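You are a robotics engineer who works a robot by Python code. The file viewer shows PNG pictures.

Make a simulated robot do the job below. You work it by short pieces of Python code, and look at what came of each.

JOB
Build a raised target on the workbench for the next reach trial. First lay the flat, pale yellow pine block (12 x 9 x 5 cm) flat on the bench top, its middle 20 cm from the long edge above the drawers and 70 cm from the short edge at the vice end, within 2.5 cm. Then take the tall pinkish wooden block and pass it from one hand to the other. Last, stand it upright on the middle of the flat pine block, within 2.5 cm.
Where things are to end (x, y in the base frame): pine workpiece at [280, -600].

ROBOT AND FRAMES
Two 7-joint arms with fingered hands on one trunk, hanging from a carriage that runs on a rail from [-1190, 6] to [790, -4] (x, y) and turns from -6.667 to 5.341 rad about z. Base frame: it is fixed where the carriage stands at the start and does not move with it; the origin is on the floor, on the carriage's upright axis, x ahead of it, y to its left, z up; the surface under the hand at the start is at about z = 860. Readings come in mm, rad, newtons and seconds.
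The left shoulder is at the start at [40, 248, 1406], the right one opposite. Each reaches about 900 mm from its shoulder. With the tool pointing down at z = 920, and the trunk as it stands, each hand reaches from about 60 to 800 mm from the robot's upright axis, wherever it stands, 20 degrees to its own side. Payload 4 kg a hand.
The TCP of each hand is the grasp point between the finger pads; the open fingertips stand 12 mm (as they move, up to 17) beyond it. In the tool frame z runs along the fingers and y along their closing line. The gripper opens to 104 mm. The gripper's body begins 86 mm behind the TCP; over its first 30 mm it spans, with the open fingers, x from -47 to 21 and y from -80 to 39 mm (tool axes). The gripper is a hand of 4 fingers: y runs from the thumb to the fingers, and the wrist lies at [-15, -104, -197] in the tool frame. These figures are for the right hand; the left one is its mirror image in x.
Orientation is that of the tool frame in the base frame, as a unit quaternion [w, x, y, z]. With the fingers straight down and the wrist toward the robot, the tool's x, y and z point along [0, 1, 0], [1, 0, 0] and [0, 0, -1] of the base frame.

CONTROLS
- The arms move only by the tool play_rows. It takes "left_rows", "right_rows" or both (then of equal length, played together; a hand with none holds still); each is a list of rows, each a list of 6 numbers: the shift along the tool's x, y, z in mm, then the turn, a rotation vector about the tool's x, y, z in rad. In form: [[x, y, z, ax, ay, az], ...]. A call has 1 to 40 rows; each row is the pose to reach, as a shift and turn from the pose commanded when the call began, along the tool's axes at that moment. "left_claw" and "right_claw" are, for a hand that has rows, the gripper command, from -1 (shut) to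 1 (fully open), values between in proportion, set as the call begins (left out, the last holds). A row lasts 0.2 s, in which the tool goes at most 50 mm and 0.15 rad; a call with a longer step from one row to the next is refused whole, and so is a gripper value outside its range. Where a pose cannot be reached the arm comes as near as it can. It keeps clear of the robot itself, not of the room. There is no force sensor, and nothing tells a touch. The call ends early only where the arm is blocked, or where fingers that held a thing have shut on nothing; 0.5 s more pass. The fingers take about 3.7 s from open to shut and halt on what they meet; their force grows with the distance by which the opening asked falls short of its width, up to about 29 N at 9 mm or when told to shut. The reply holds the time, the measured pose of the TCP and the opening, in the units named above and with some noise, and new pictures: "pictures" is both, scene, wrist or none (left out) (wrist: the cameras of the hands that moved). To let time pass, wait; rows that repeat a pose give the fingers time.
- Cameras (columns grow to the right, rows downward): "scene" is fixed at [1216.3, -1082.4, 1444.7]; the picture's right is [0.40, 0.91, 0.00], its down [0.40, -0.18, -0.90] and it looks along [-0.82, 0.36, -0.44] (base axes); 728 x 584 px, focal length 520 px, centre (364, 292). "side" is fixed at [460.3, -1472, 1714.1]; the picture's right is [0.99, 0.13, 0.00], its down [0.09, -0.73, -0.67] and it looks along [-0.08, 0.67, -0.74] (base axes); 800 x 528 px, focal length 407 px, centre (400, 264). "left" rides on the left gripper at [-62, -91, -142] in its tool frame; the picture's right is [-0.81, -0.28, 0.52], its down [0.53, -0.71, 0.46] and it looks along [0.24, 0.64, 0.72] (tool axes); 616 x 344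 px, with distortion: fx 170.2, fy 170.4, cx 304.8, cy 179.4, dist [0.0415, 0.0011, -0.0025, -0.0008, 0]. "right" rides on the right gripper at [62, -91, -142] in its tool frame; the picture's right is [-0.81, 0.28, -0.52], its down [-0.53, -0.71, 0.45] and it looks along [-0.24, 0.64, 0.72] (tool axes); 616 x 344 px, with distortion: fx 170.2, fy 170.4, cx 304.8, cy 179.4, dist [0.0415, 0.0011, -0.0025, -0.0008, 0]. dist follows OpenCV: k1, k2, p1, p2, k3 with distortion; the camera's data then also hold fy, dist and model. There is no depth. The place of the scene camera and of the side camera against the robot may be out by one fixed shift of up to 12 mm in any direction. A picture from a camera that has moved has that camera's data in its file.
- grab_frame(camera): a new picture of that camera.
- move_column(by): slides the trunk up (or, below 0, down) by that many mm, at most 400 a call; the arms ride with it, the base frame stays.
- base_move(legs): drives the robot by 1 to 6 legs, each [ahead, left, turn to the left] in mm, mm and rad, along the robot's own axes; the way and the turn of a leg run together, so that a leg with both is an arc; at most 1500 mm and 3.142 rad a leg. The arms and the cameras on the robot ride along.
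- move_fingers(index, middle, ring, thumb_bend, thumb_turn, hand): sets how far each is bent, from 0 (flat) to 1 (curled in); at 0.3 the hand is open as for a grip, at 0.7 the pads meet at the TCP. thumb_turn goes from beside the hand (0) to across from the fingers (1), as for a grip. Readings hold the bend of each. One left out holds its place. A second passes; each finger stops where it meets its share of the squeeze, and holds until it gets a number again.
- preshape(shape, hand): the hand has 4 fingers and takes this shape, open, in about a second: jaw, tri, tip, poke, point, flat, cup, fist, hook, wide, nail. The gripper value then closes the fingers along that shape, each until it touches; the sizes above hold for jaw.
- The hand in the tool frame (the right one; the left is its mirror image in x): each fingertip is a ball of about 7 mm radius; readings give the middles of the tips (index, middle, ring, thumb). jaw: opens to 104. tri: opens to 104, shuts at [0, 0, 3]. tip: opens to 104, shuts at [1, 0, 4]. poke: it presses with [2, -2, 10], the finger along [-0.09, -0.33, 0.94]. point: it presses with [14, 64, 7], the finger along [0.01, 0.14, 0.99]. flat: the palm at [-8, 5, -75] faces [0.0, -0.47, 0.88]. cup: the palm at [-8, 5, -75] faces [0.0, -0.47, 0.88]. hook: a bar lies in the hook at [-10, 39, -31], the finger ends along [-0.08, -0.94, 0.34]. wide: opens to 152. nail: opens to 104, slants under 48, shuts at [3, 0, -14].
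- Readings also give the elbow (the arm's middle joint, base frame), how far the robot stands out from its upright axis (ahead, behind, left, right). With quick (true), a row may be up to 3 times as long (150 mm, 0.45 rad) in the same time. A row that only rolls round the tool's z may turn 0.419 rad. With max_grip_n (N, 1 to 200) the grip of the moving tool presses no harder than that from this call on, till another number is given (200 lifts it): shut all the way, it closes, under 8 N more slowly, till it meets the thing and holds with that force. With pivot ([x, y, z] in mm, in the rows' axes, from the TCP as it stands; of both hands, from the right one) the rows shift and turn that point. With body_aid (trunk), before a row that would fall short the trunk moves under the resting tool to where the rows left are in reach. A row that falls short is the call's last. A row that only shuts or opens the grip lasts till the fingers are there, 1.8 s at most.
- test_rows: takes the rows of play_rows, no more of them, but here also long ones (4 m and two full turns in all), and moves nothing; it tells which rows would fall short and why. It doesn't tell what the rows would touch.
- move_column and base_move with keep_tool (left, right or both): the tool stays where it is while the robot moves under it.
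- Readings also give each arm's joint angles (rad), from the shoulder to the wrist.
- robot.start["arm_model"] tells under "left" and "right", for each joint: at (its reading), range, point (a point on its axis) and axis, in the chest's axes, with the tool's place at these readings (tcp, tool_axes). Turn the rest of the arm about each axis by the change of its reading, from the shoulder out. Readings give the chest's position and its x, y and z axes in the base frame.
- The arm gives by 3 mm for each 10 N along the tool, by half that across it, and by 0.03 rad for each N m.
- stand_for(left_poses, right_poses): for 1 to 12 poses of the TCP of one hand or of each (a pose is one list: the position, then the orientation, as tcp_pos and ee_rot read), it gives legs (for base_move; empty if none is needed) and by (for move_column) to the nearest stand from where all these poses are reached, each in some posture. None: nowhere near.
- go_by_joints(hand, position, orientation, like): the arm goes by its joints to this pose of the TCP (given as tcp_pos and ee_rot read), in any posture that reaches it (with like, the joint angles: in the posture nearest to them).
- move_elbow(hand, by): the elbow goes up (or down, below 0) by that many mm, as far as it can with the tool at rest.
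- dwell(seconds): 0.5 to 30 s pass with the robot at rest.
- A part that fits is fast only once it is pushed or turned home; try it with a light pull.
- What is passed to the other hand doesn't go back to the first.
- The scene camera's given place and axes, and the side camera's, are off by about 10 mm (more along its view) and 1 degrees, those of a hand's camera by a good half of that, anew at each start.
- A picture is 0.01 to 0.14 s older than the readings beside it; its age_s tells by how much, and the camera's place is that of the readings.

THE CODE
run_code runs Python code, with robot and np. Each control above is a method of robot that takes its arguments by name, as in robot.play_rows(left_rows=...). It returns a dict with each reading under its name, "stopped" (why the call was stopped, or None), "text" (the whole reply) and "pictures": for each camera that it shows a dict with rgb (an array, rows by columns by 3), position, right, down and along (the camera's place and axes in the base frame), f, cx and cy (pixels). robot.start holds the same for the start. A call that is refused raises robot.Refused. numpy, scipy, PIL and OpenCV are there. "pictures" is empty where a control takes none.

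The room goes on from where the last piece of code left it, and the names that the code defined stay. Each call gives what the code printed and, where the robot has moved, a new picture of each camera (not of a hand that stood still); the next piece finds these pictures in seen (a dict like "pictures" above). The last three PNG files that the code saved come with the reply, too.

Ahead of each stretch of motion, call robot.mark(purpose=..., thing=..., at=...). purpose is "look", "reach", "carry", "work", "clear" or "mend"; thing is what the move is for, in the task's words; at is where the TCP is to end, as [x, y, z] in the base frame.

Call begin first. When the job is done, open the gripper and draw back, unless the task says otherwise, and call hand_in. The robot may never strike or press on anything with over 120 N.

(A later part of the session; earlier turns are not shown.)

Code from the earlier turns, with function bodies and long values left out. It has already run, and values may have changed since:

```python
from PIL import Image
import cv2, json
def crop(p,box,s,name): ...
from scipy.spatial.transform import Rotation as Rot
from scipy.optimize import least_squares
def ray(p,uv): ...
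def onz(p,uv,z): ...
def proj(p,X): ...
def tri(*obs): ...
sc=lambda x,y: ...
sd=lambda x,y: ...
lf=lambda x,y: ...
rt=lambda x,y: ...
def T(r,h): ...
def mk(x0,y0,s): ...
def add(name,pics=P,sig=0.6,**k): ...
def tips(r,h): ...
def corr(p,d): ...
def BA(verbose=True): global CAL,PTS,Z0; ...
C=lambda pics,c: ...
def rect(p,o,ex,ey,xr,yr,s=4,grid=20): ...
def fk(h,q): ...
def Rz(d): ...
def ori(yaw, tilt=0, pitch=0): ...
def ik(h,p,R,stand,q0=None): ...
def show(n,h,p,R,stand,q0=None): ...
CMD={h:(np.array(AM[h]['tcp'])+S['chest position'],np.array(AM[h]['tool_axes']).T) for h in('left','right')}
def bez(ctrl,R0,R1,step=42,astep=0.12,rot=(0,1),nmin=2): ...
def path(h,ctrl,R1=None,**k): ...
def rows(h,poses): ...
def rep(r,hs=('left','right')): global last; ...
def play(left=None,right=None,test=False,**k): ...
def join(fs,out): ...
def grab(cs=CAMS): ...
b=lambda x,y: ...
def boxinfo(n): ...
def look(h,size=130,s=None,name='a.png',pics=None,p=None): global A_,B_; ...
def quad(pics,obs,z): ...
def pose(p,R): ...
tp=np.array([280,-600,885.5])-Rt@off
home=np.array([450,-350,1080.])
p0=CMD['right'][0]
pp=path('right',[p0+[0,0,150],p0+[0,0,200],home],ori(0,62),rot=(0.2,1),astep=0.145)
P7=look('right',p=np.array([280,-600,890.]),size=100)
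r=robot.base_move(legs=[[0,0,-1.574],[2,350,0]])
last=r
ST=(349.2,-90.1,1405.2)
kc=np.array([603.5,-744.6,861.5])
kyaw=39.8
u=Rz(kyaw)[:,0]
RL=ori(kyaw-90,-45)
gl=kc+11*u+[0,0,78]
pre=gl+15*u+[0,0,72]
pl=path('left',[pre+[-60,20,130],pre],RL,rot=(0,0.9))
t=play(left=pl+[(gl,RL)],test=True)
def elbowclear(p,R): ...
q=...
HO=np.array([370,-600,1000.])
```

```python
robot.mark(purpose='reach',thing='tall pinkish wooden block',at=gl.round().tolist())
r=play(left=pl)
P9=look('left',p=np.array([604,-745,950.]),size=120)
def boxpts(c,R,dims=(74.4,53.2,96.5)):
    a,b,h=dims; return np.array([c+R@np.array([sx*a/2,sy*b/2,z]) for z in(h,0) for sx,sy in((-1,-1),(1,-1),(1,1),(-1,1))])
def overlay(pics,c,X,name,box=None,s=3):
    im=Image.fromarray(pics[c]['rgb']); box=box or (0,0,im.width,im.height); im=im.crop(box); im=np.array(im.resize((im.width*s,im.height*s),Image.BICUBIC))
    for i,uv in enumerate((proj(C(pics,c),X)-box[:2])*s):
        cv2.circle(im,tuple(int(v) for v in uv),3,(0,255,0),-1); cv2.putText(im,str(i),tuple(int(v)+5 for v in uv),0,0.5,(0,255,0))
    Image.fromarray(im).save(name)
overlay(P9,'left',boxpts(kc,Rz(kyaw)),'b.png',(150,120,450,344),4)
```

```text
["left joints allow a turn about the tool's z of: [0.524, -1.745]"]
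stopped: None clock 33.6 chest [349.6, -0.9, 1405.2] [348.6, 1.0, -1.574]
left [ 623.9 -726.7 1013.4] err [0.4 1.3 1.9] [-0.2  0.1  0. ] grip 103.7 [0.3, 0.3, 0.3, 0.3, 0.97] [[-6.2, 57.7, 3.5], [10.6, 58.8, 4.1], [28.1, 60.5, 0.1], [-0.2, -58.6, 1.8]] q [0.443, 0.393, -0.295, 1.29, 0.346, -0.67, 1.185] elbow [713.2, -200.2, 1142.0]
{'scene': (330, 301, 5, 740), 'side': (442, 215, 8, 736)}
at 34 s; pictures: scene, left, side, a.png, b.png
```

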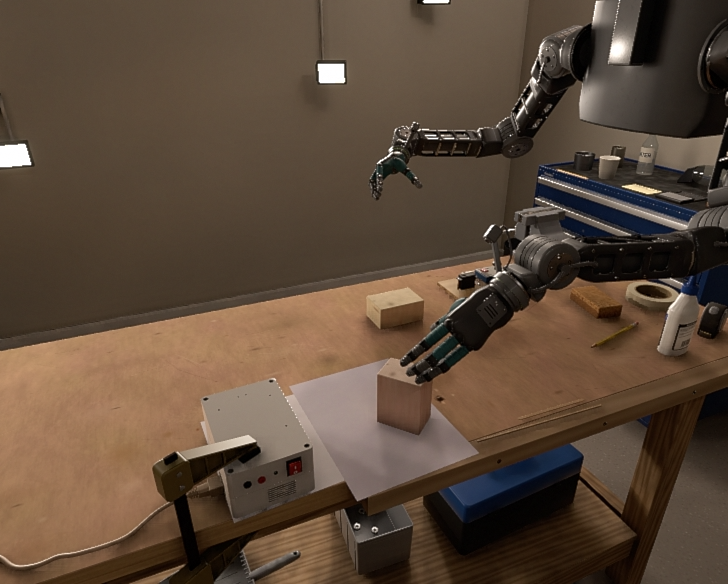

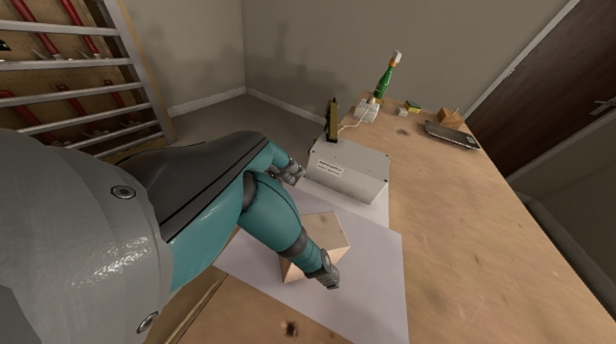

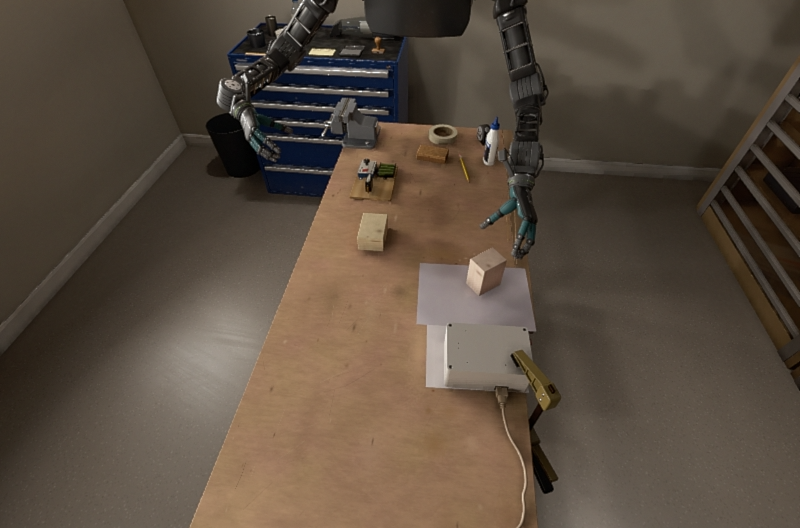

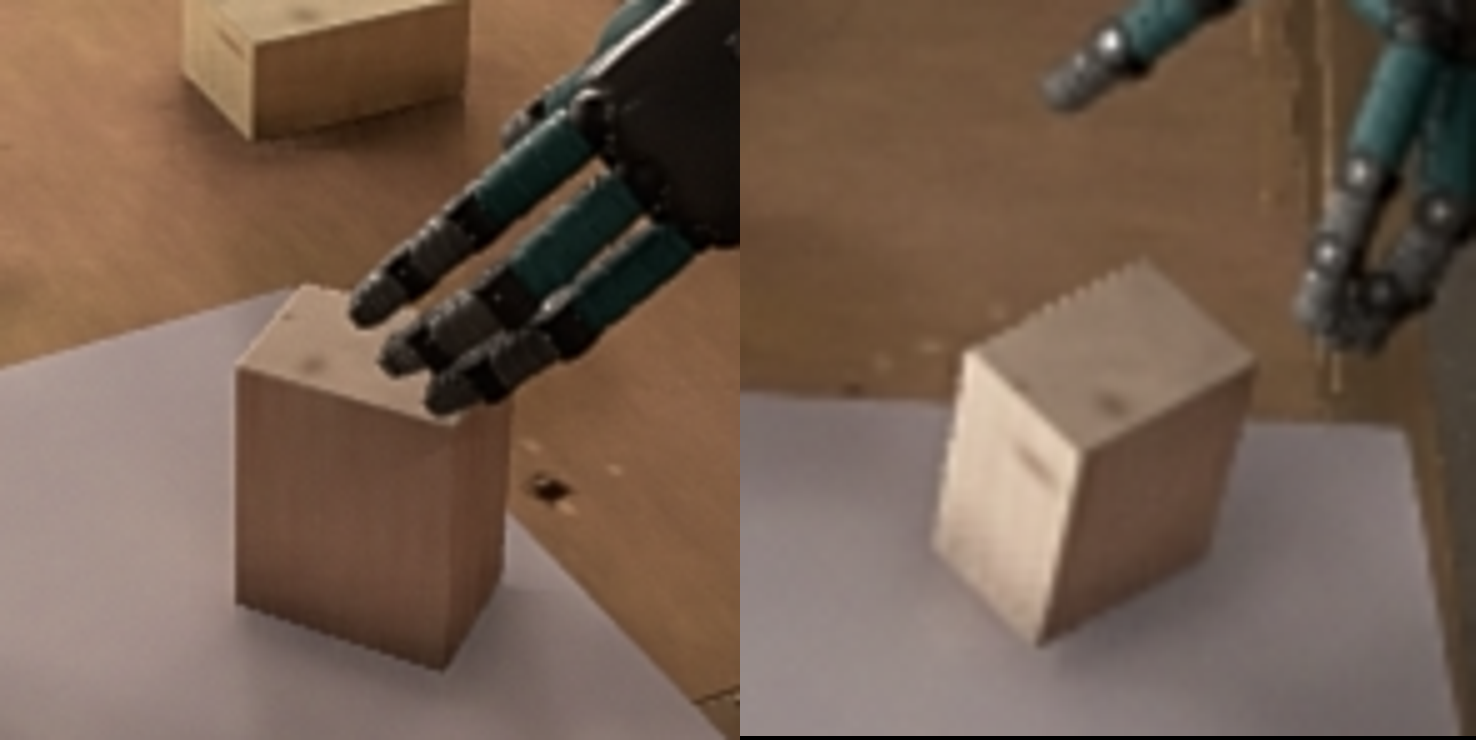

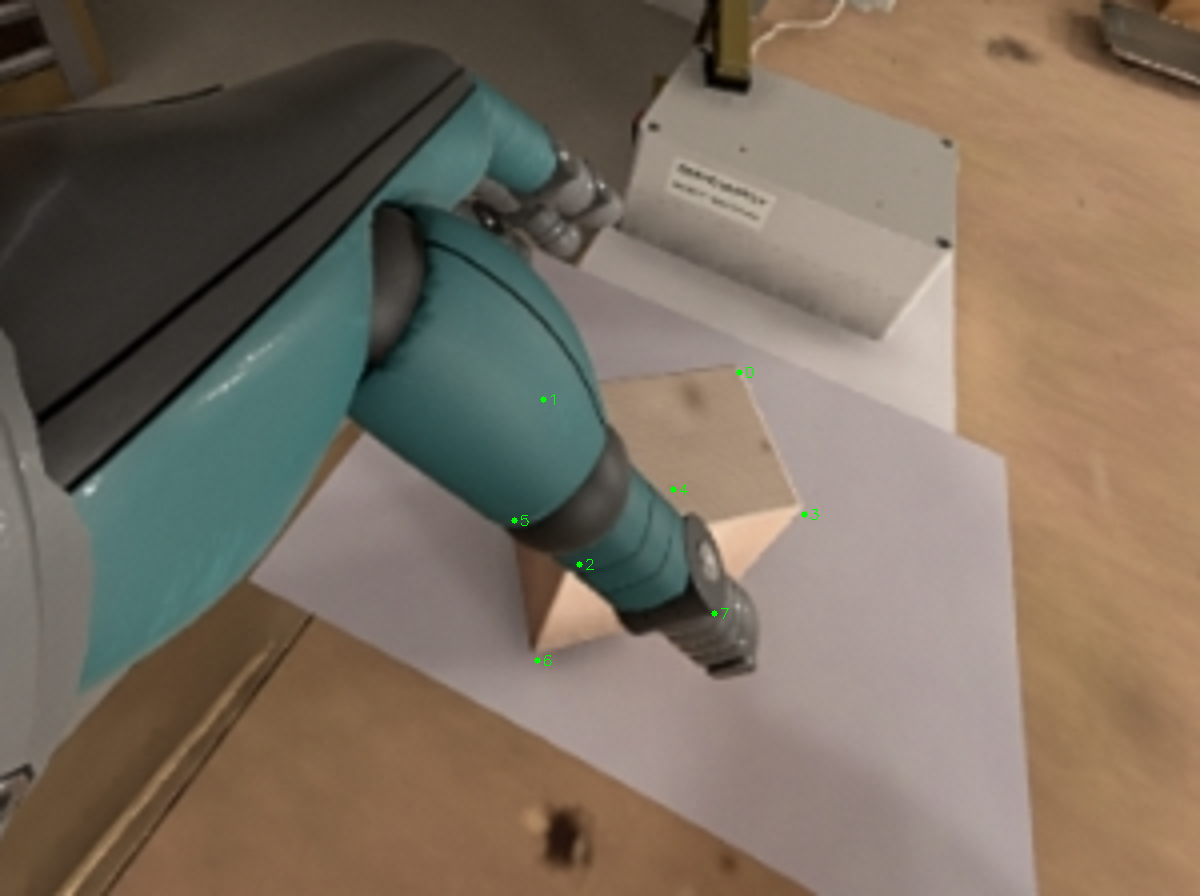

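```python
gl=gl+1.0*RL[:,1]
r=play(left=path('left',[gl],step=24),left_claw=0.75)
Pb=grab(['scene']); sl=np.s_[400:440,365:395]
d=np.abs(Pb['scene']['rgb'][sl].astype(int)-P9['scene']['rgb'][sl]).mean(); print('change',d)
if d<6 and np.linalg.norm(np.array(r['left_tcp_pos'])-gl)<4.5:
    r=play(left=[CMD['left']],left_claw=-1)
P10=look('left',p=np.array([604,-745,930.]),size=100)
overlay(P10,'left',boxpts(kc,Rz(kyaw)),'b.png',(200,120,450,344),4)
```

```text
["left joints allow a turn about the tool's z of: [0.349, -1.396]"]
stopped: None clock 37.6 chest [349.6, -0.9, 1404.9] [348.6, 1.0, -1.574]
left [ 612.1 -735.6  938.9] err [-0.5  2.7 -0.6] [-0.2 -0.   0.1] grip 90.7 [0.35, 0.35, 0.35, 0.36, 0.98] [[-5.7, 52.9, 3.5], [10.8, 52.9, 4.2], [27.2, 52.9, 0.4], [-0.1, -53.1, 2.9]] q [0.497, 0.312, -0.349, 1.011, 0.328, -0.457, 1.157] elbow [686.6, -216.0, 1146.1]
change 2.9411111111111112
["left joints allow a turn about the tool's z of: [0.349, -1.396]"]
stopped: None clock 40.2 chest [349.6, -0.9, 1404.9] [348.5, 1.0, -1.574]
left [ 611.9 -735.8  939.2] err [-0.7  2.5 -0.3] [-0.3 -0.   0.2] grip 44.8 [0.51, 0.51, 0.52, 0.55, 1.0] [[-4.2, 32.0, 3.6], [12.3, 32.8, 4.0], [27.7, 31.1, -0.6], [-1.6, -31.8, 3.0]] q [0.497, 0.312, -0.347, 1.012, 0.325, -0.457, 1.159] elbow [686.6, -216.0, 1146.1]
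{'scene': (343, 324, 6, 732), 'side': (449, 228, 10, 760)}
at 41 s; pictures: scene, left, side, a.png, b.png
```

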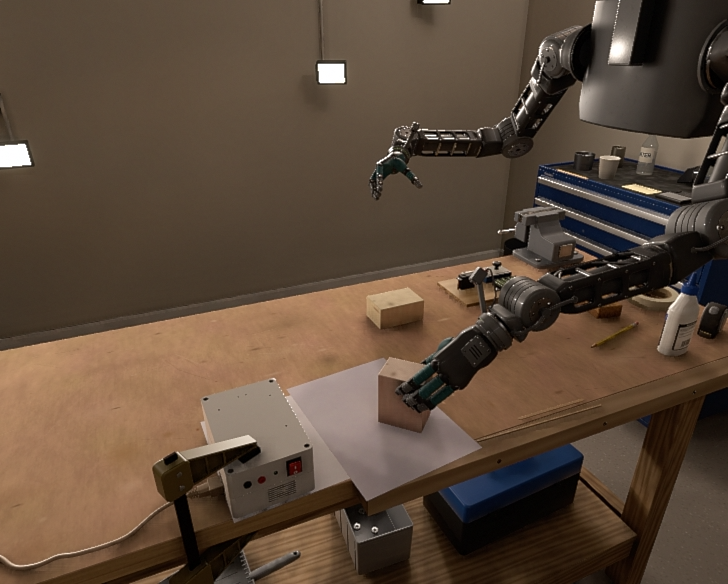

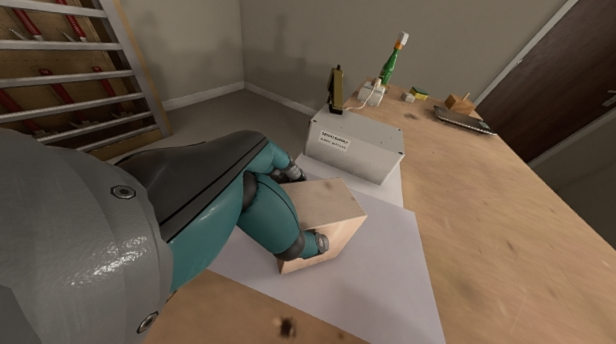

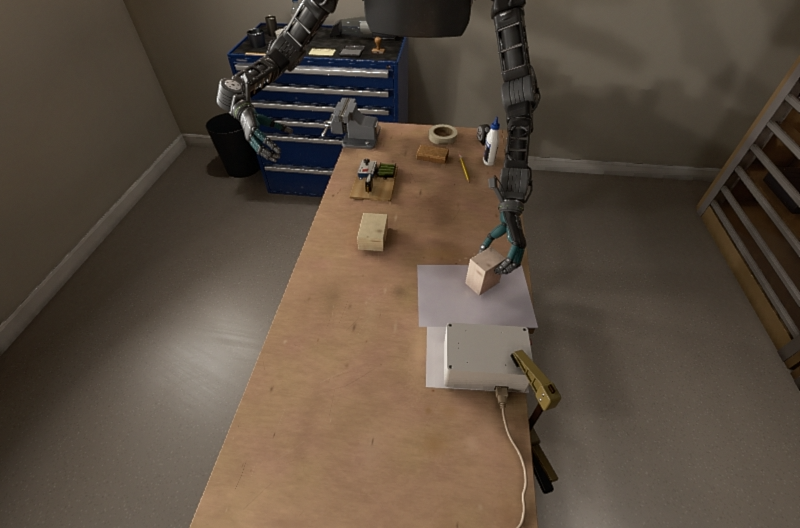

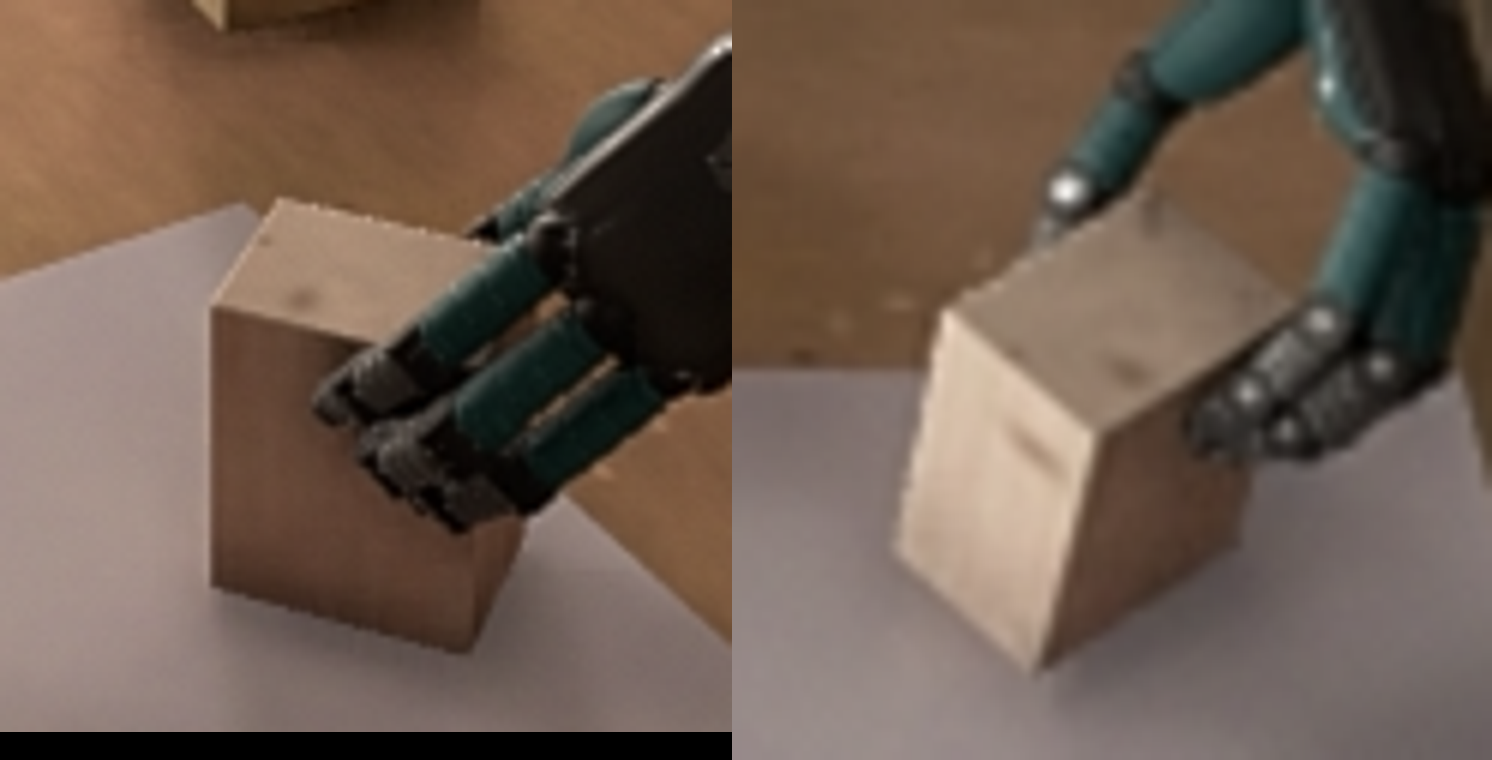

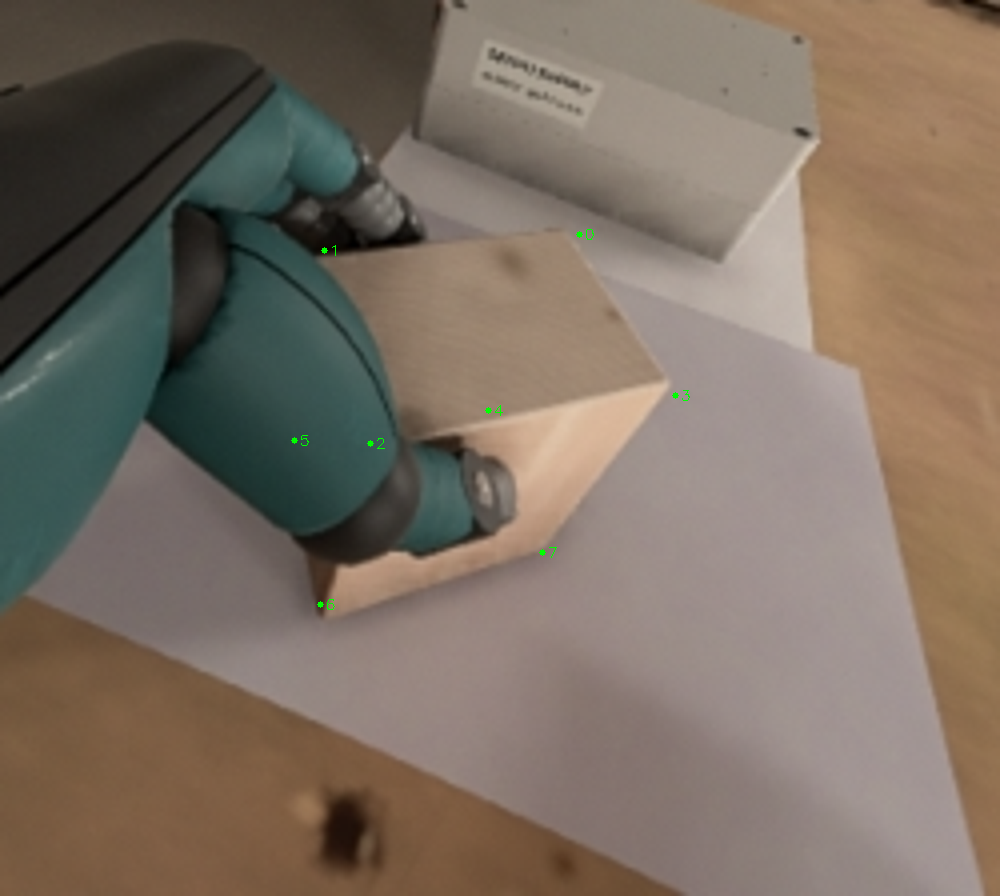

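```python
def fitbox(pics,obs,c0,R0):
    def f(x):
        X=boxpts(c0+x[:3],Rot.from_rotvec(x[3:]).as_matrix()@R0)
        return np.concatenate([proj(C(pics,c),X[i])[0]-uv for c,d in obs.items() for i,uv in d.items()])
    s=least_squares(f,np.zeros(6),loss='soft_l1',x_scale=[1,1,1,.01,.01,.01]); c=c0+s.x[:3]; R=Rot.from_rotvec(s.x[3:]).as_matrix()@R0
    print('bottom centre',c.round(1),'ypr',Rot.from_matrix(R).as_euler('ZYX',degrees=True).round(1),'res',np.linalg.norm(s.fun.reshape(-1,2),axis=1).round(1)); return c,R
e=mk(200,120,4)
bc,bR=fitbox(P10,dict(scene={0:A_(212,305),3:A_(280,198),4:A_(212,584),5:A_(472,654)},side={0:B_(1095,436),3:B_(947,311),4:B_(1037,675),7:B_(895,552),5:B_(1240,543),2:B_(1155,187)},left={0:e(568,228),3:e(669,382),6:e(324,617),7:e(543,549)}),kc,Rz(kyaw))
p,R=T(last,'left'); inL=(R.T@(bc-p),R.T@bR); print('tips in block',((tips(last,'left')-bc)@bR).round(1))
HO=np.array([380,-635,975.]); RLh=Rz(0)@inL[1].T; plh=HO-RLh@inL[0]
RR=ori(-90,62); grel=np.array([-15,0,42.]); wait=HO+grel+[-75,0,15]
p0=CMD['left'][0]
pl=path('left',[p0+[0,0,110],p0+[0,0,125],plh],RLh,rot=(0.2,1),step=36)
pr=path('right',[wait+[-130,0,15],wait],RR,nmin=len(pl))
t=play(left=pl,right=pr,test=True)
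if 'every row' in t['text']:
    robot.mark(purpose='carry',thing='tall pinkish wooden block',at=plh.round().tolist())
    r=play(left=pl,right=pr)
    P11=look('left',p=HO+[-20,0,50],size=120)
    overlay(P11,'left',boxpts(HO,Rz(0)),'b.png',(200,120,450,344),4)
    overlay(P11,'right',boxpts(HO,Rz(0)),'c.png',(140,100,390,324),4)
```

```text
bottom centre [ 603.4 -742.1  862.9] ypr [43.3 -0.3  1.2] res [0.1 0.4 0.8 0.6 0.7 0.7 0.5 1.  0.2 0.6 0.2 1.5 0.3 0.3]
tips in block [[  3.6 -31.3  77.5]
 [ 14.8 -33.1  65.5]
 [ 28.9 -32.4  57.7]
 [  9.5  32.2  74.5]]
13 rows: every row is in reach
left fingertips at the last pose, as now bent (base frame): [[382.0, -665.0, 1053.0], [394.0, -666.0, 1042.0], [408.0, -666.0, 1032.0], [390.0, -601.0, 1048.0]]
right fingertips at the last pose, as now bent (base frame): [[295.0, -694.0, 1036.0], [288.0, -695.0, 1021.0], [276.0, -695.0, 1008.0], [290.0, -575.0, 1032.0]]
["left joints allow a turn about the tool's z of: [1.396, -2.269]", "right joints allow a turn about the tool's z of: [2.094, -1.047]"]
stopped: None clock 46.5 chest [349.5, -0.7, 1404.9] [348.6, 1.0, -1.574]
left [ 390.2 -632.4 1051.3] err [-0.7  2.3  0. ] [-0.1  0.1 -0. ] grip 42.9 [0.51, 0.51, 0.52, 0.55, 1.0] [[-4.2, 32.0, 3.6], [10.9, 32.1, 4.1], [27.7, 31.1, -0.6], [-0.1, -31.4, 3.8]] q [0.543, 0.407, -0.635, 1.459, 0.965, -0.75, 0.607] elbow [709.8, -217.3, 1156.1]
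right [ 289.2 -634.8 1033.9] err [-0.8  0.2  1.9] [-0.1 -0.  -0.3] grip 95.7 [0.3, 0.3, 0.3, 0.35, 0.97] [[6.4, 58.9, 3.4], [-11.6, 59.7, 3.2], [-28.0, 60.0, -0.3], [0.2, -60.0, 1.4]] q [0.387, 0.265, -0.358, 1.332, 1.265, -0.721, 0.258] elbow [27.2, -186.9, 1125.6]
{'scene': (338, 208, 6, 708), 'side': (353, 159, 8, 720)}
at 47 s; pictures: scene, right, left, side, a.png, b.png, c.png
```

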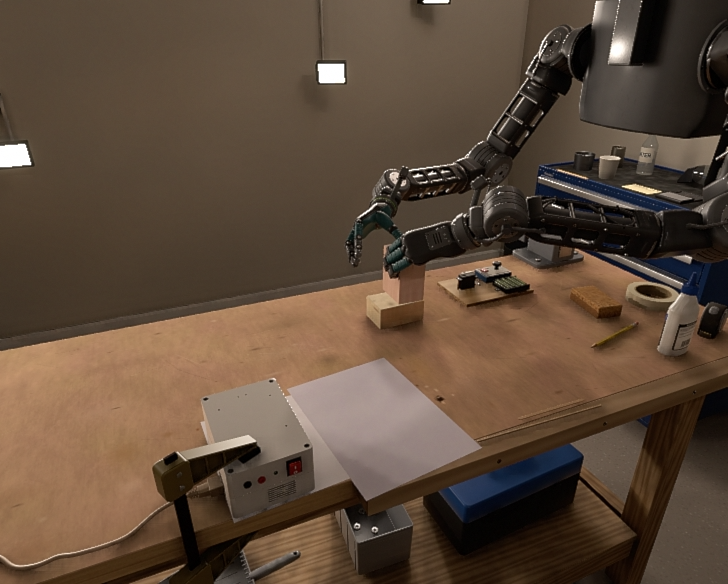

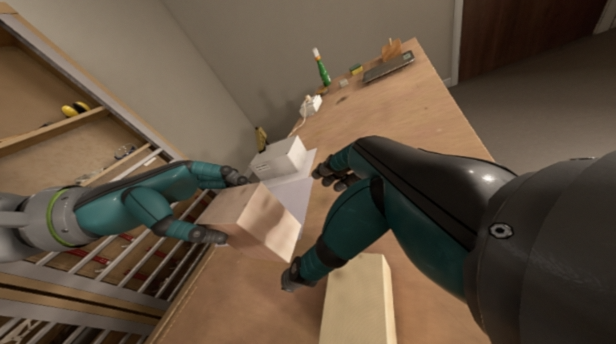

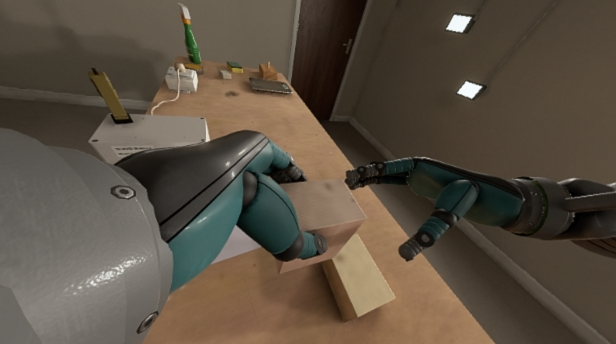

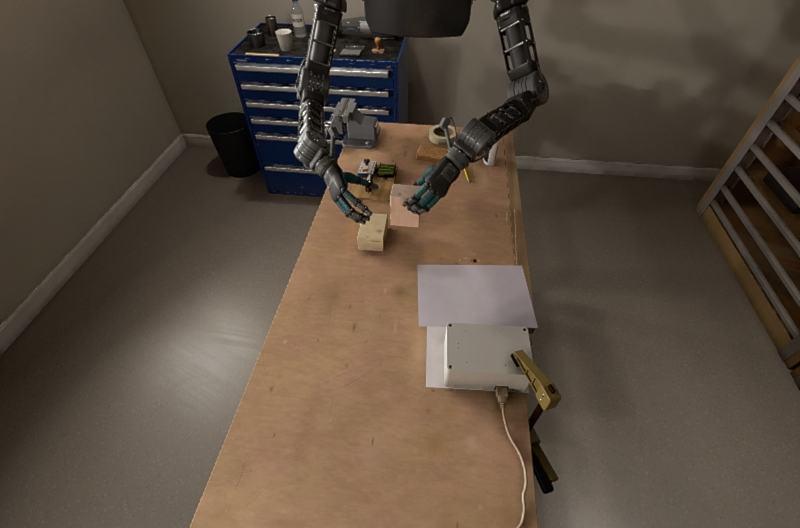

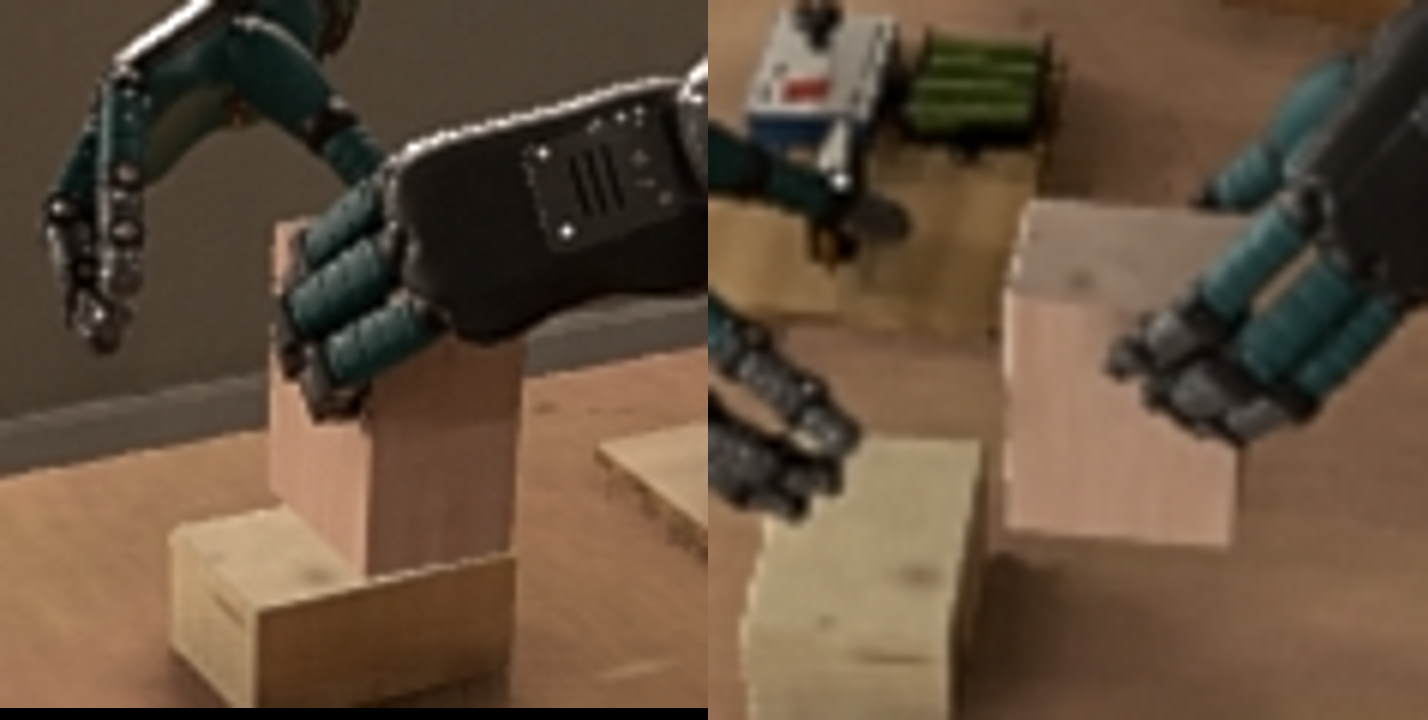

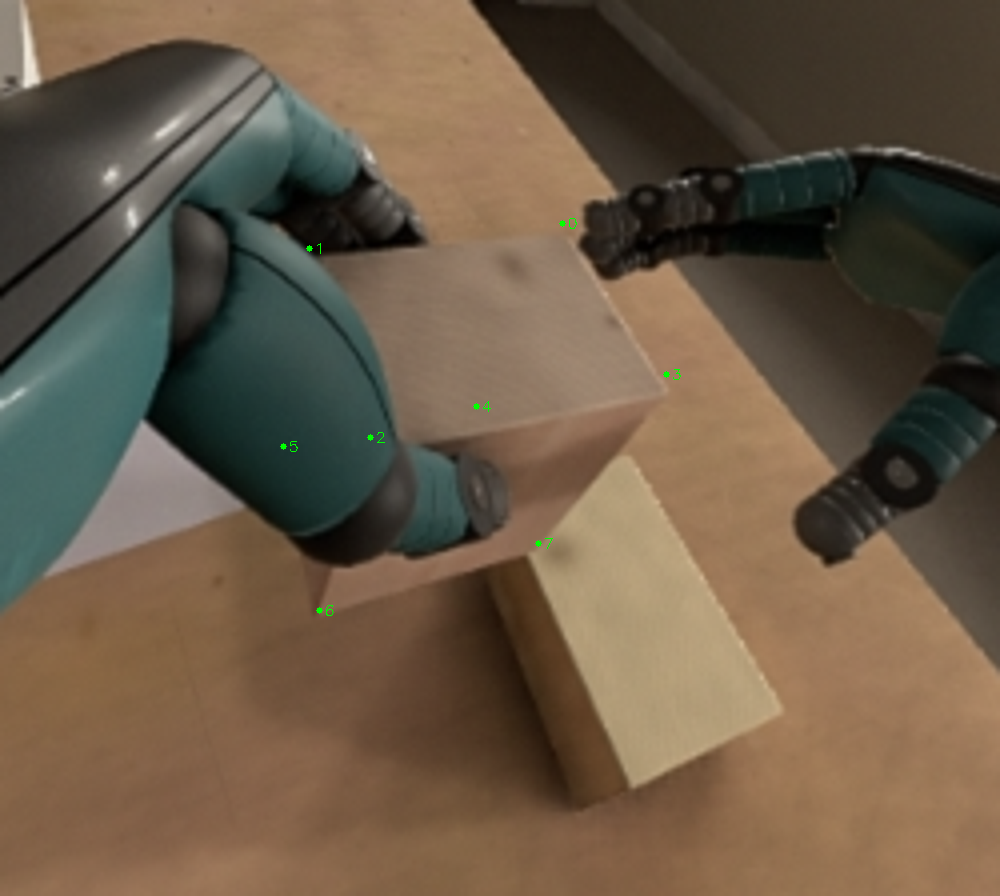

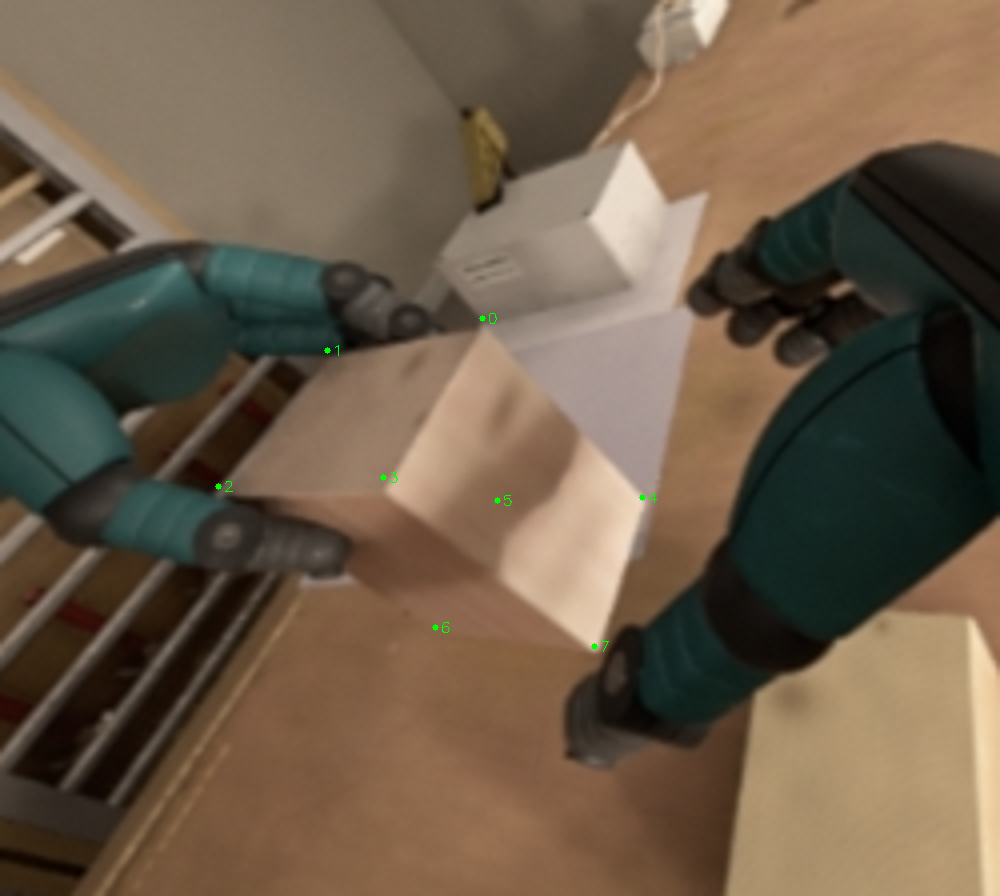

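```python
f_=mk(140,100,4)
bc,bR=fitbox(P11,dict(scene={0:A_(274,224),4:A_(270,492),5:A_(368,580),6:A_(514,553)},side={0:B_(1004,291),3:B_(1028,199),4:B_(1005,528),5:B_(1229,547)},left={0:e(562,232),3:e(667,391),6:e(316,615),7:e(533,551)},right={0:f_(484,328),3:f_(388,492),4:f_(645,499),7:f_(596,653),2:f_(222,493)}),HO,Rz(0))
tb=(tips(last,'left')-bc)@bR; print(tb.round(1))
dy=(tb[:3,1].mean()+tb[3,1])/2; print(dy)
RRg=bR@RR; gr=bc+bR@(grel+[0,dy,0])
print('right tips in block',((gr+np.array([[5,32,4],[-11,32,4],[-28,32,0],[0,-32,3]])@RRg.T-bc)@bR).round(1))
robot.mark(purpose='reach',thing='tall pinkish wooden block',at=gr.round().tolist())
r=play(right=path('right',[gr+[0.5,-0.3,-1.2]],RRg,step=22),right_claw=0.75)
print('tcp in block',(T(r,'right')[0]-bc)@bR)
P12=look('left',p=HO+[0,0,50],size=100)
```

```text
bottom centre [ 380.6 -634.4  972.8] ypr [-0.5 -0.5 -0.7] res [0.3 0.7 0.7 1.1 1.2 0.4 1.3 0.6 0.7 0.6 0.  0.4 0.3 0.2 0.9 0.  0.6]
[[  3.1 -30.6  79.4]
 [ 13.3 -31.3  68.2]
 [ 28.4 -31.2  59.4]
 [  9.   32.6  75.4]]
0.7603893860499902
right tips in block [[ -9.1 -31.2  44.5]
 [-16.6 -31.2  30.4]
 [-28.1 -31.2  17.3]
 [-12.4  32.8  40.6]]
["right joints allow a turn about the tool's z of: [2.094, 0.0]"]
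stopped: None clock 49.0 chest [349.5, -0.8, 1404.9] [348.5, 1.0, -1.574]
right [ 364.3 -633.5 1013.8] err [-1.5 -0.2  0.3] [0.1 0.2 0.2] grip 90.8 [0.35, 0.35, 0.35, 0.35, 0.98] [[6.1, 52.3, 4.1], [-10.9, 52.9, 3.9], [-27.3, 53.5, 0.2], [-0.2, -53.1, 2.3]] q [0.454, 0.218, -0.564, 1.248, 1.246, -0.536, 0.332] elbow [45.4, -205.0, 1130.3]
tcp in block [-15.98220316   0.24734885  41.14614544]
{'scene': (352, 220, 8, 800), 'side': (369, 168, 10, 740)}
at 49 s; pictures: scene, right, side, a.png
```

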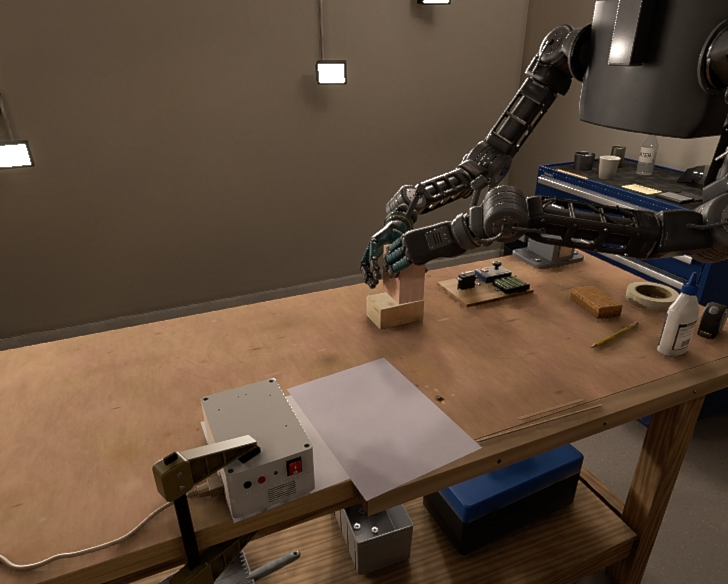

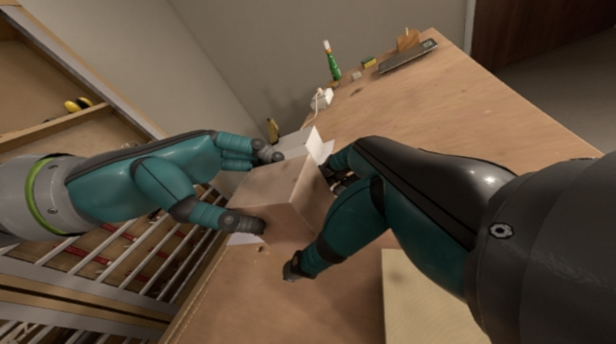

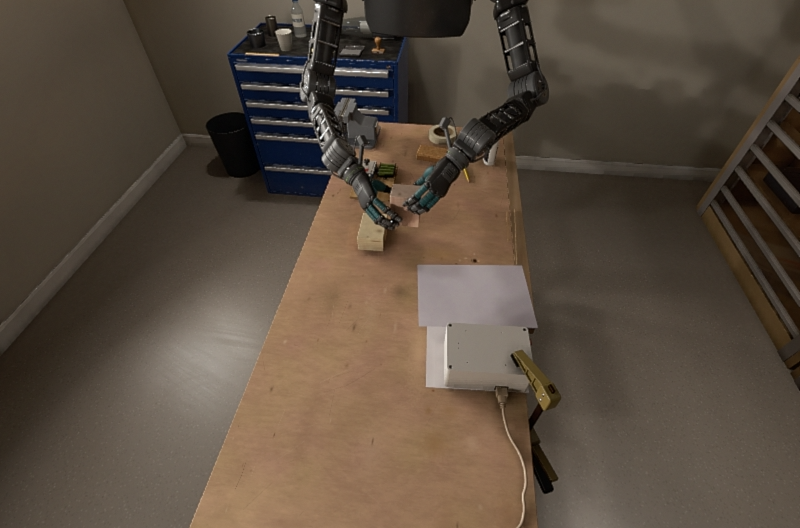

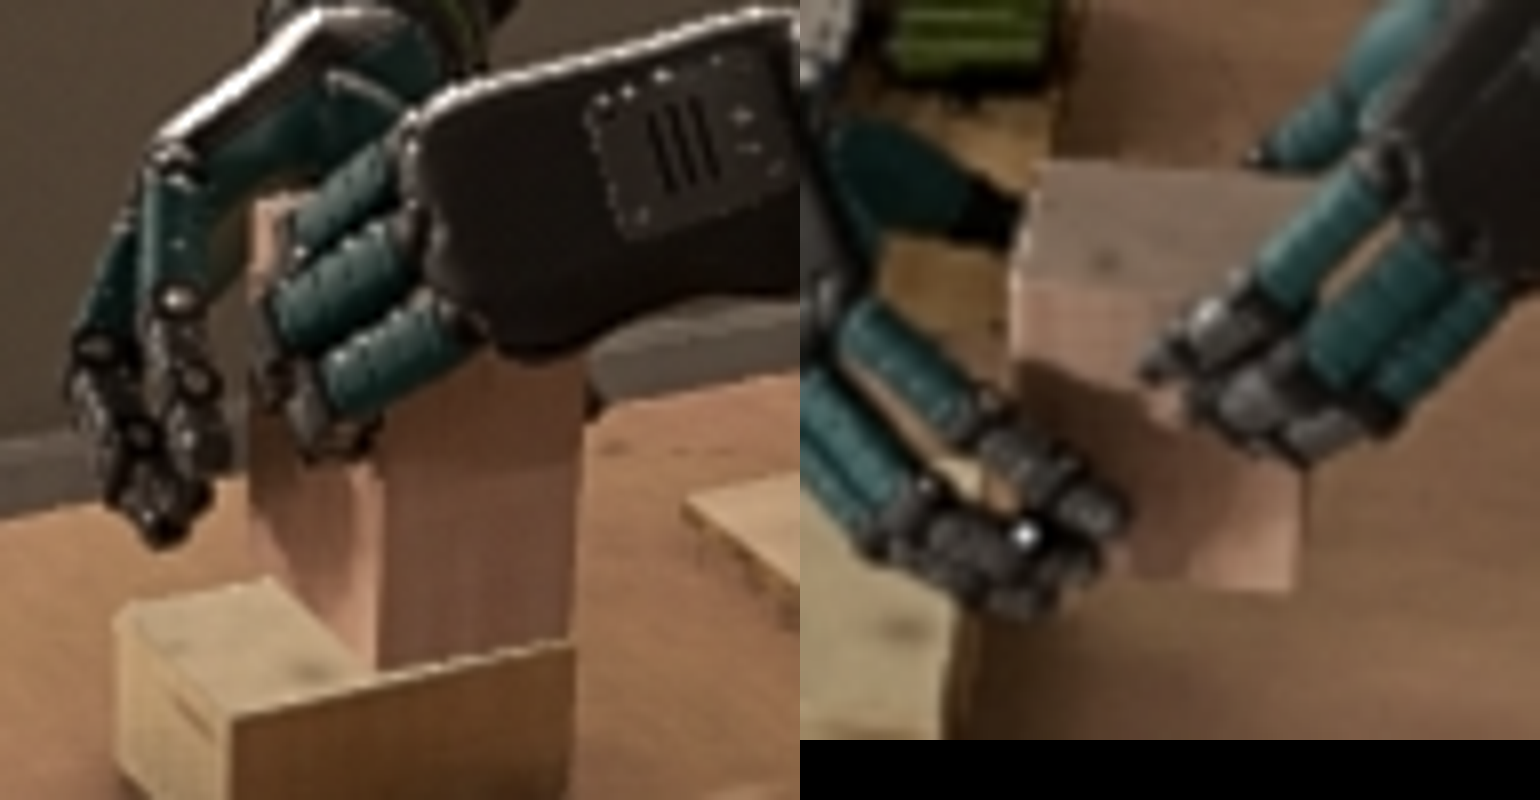

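```python
r=play(right=[CMD['right']],right_claw=-1)
rep(r,['left'])
print(((tips(r,'right')-bc)@bR).round(1))
P13=look('left',p=HO+[0,0,50],size=100)
overlay(P13,'right',boxpts(bc,bR),'c.png',(160,100,410,324),4)
```

```text
["right joints allow a turn about the tool's z of: [2.094, 0.0]"]
stopped: None clock 51.6 chest [349.5, -0.8, 1405.0] [348.6, 1.0, -1.574]
right [ 364.5 -633.4 1013.8] err [-1.3 -0.1  0.3] [-0.2  0.3  0.2] grip 43.6 [0.52, 0.52, 0.52, 0.55, 1.0] [[6.1, 31.8, 4.5], [-11.1, 30.6, 3.7], [-27.7, 30.6, 0.6], [0.5, -32.2, 3.1]] q [0.454, 0.218, -0.562, 1.246, 1.251, -0.536, 0.325] elbow [45.4, -205.0, 1130.3]
stopped: None clock 51.6 chest [349.5, -0.8, 1405.0] [348.6, 1.0, -1.574]
left [ 390.2 -632.3 1051.2] err [-0.7  2.4 -0.1] [ 0.1  0.  -0.1] grip 43.0 [0.51, 0.51, 0.52, 0.55, 1.0] [[-4.2, 32.0, 3.6], [10.7, 31.3, 3.4], [27.7, 31.1, -0.6], [-0.1, -31.4, 3.8]] q [0.545, 0.407, -0.635, 1.457, 0.969, -0.752, 0.604] elbow [709.8, -217.3, 1156.1]
[[ -8.8 -31.4  44.5]
 [-17.7 -30.3  29.7]
 [-28.3 -30.4  16.6]
 [-12.9  32.6  40. ]]
{'scene': (352, 220, 8, 800), 'side': (369, 168, 10, 740)}
at 52 s; pictures: scene, right, side, a.png, c.png
```

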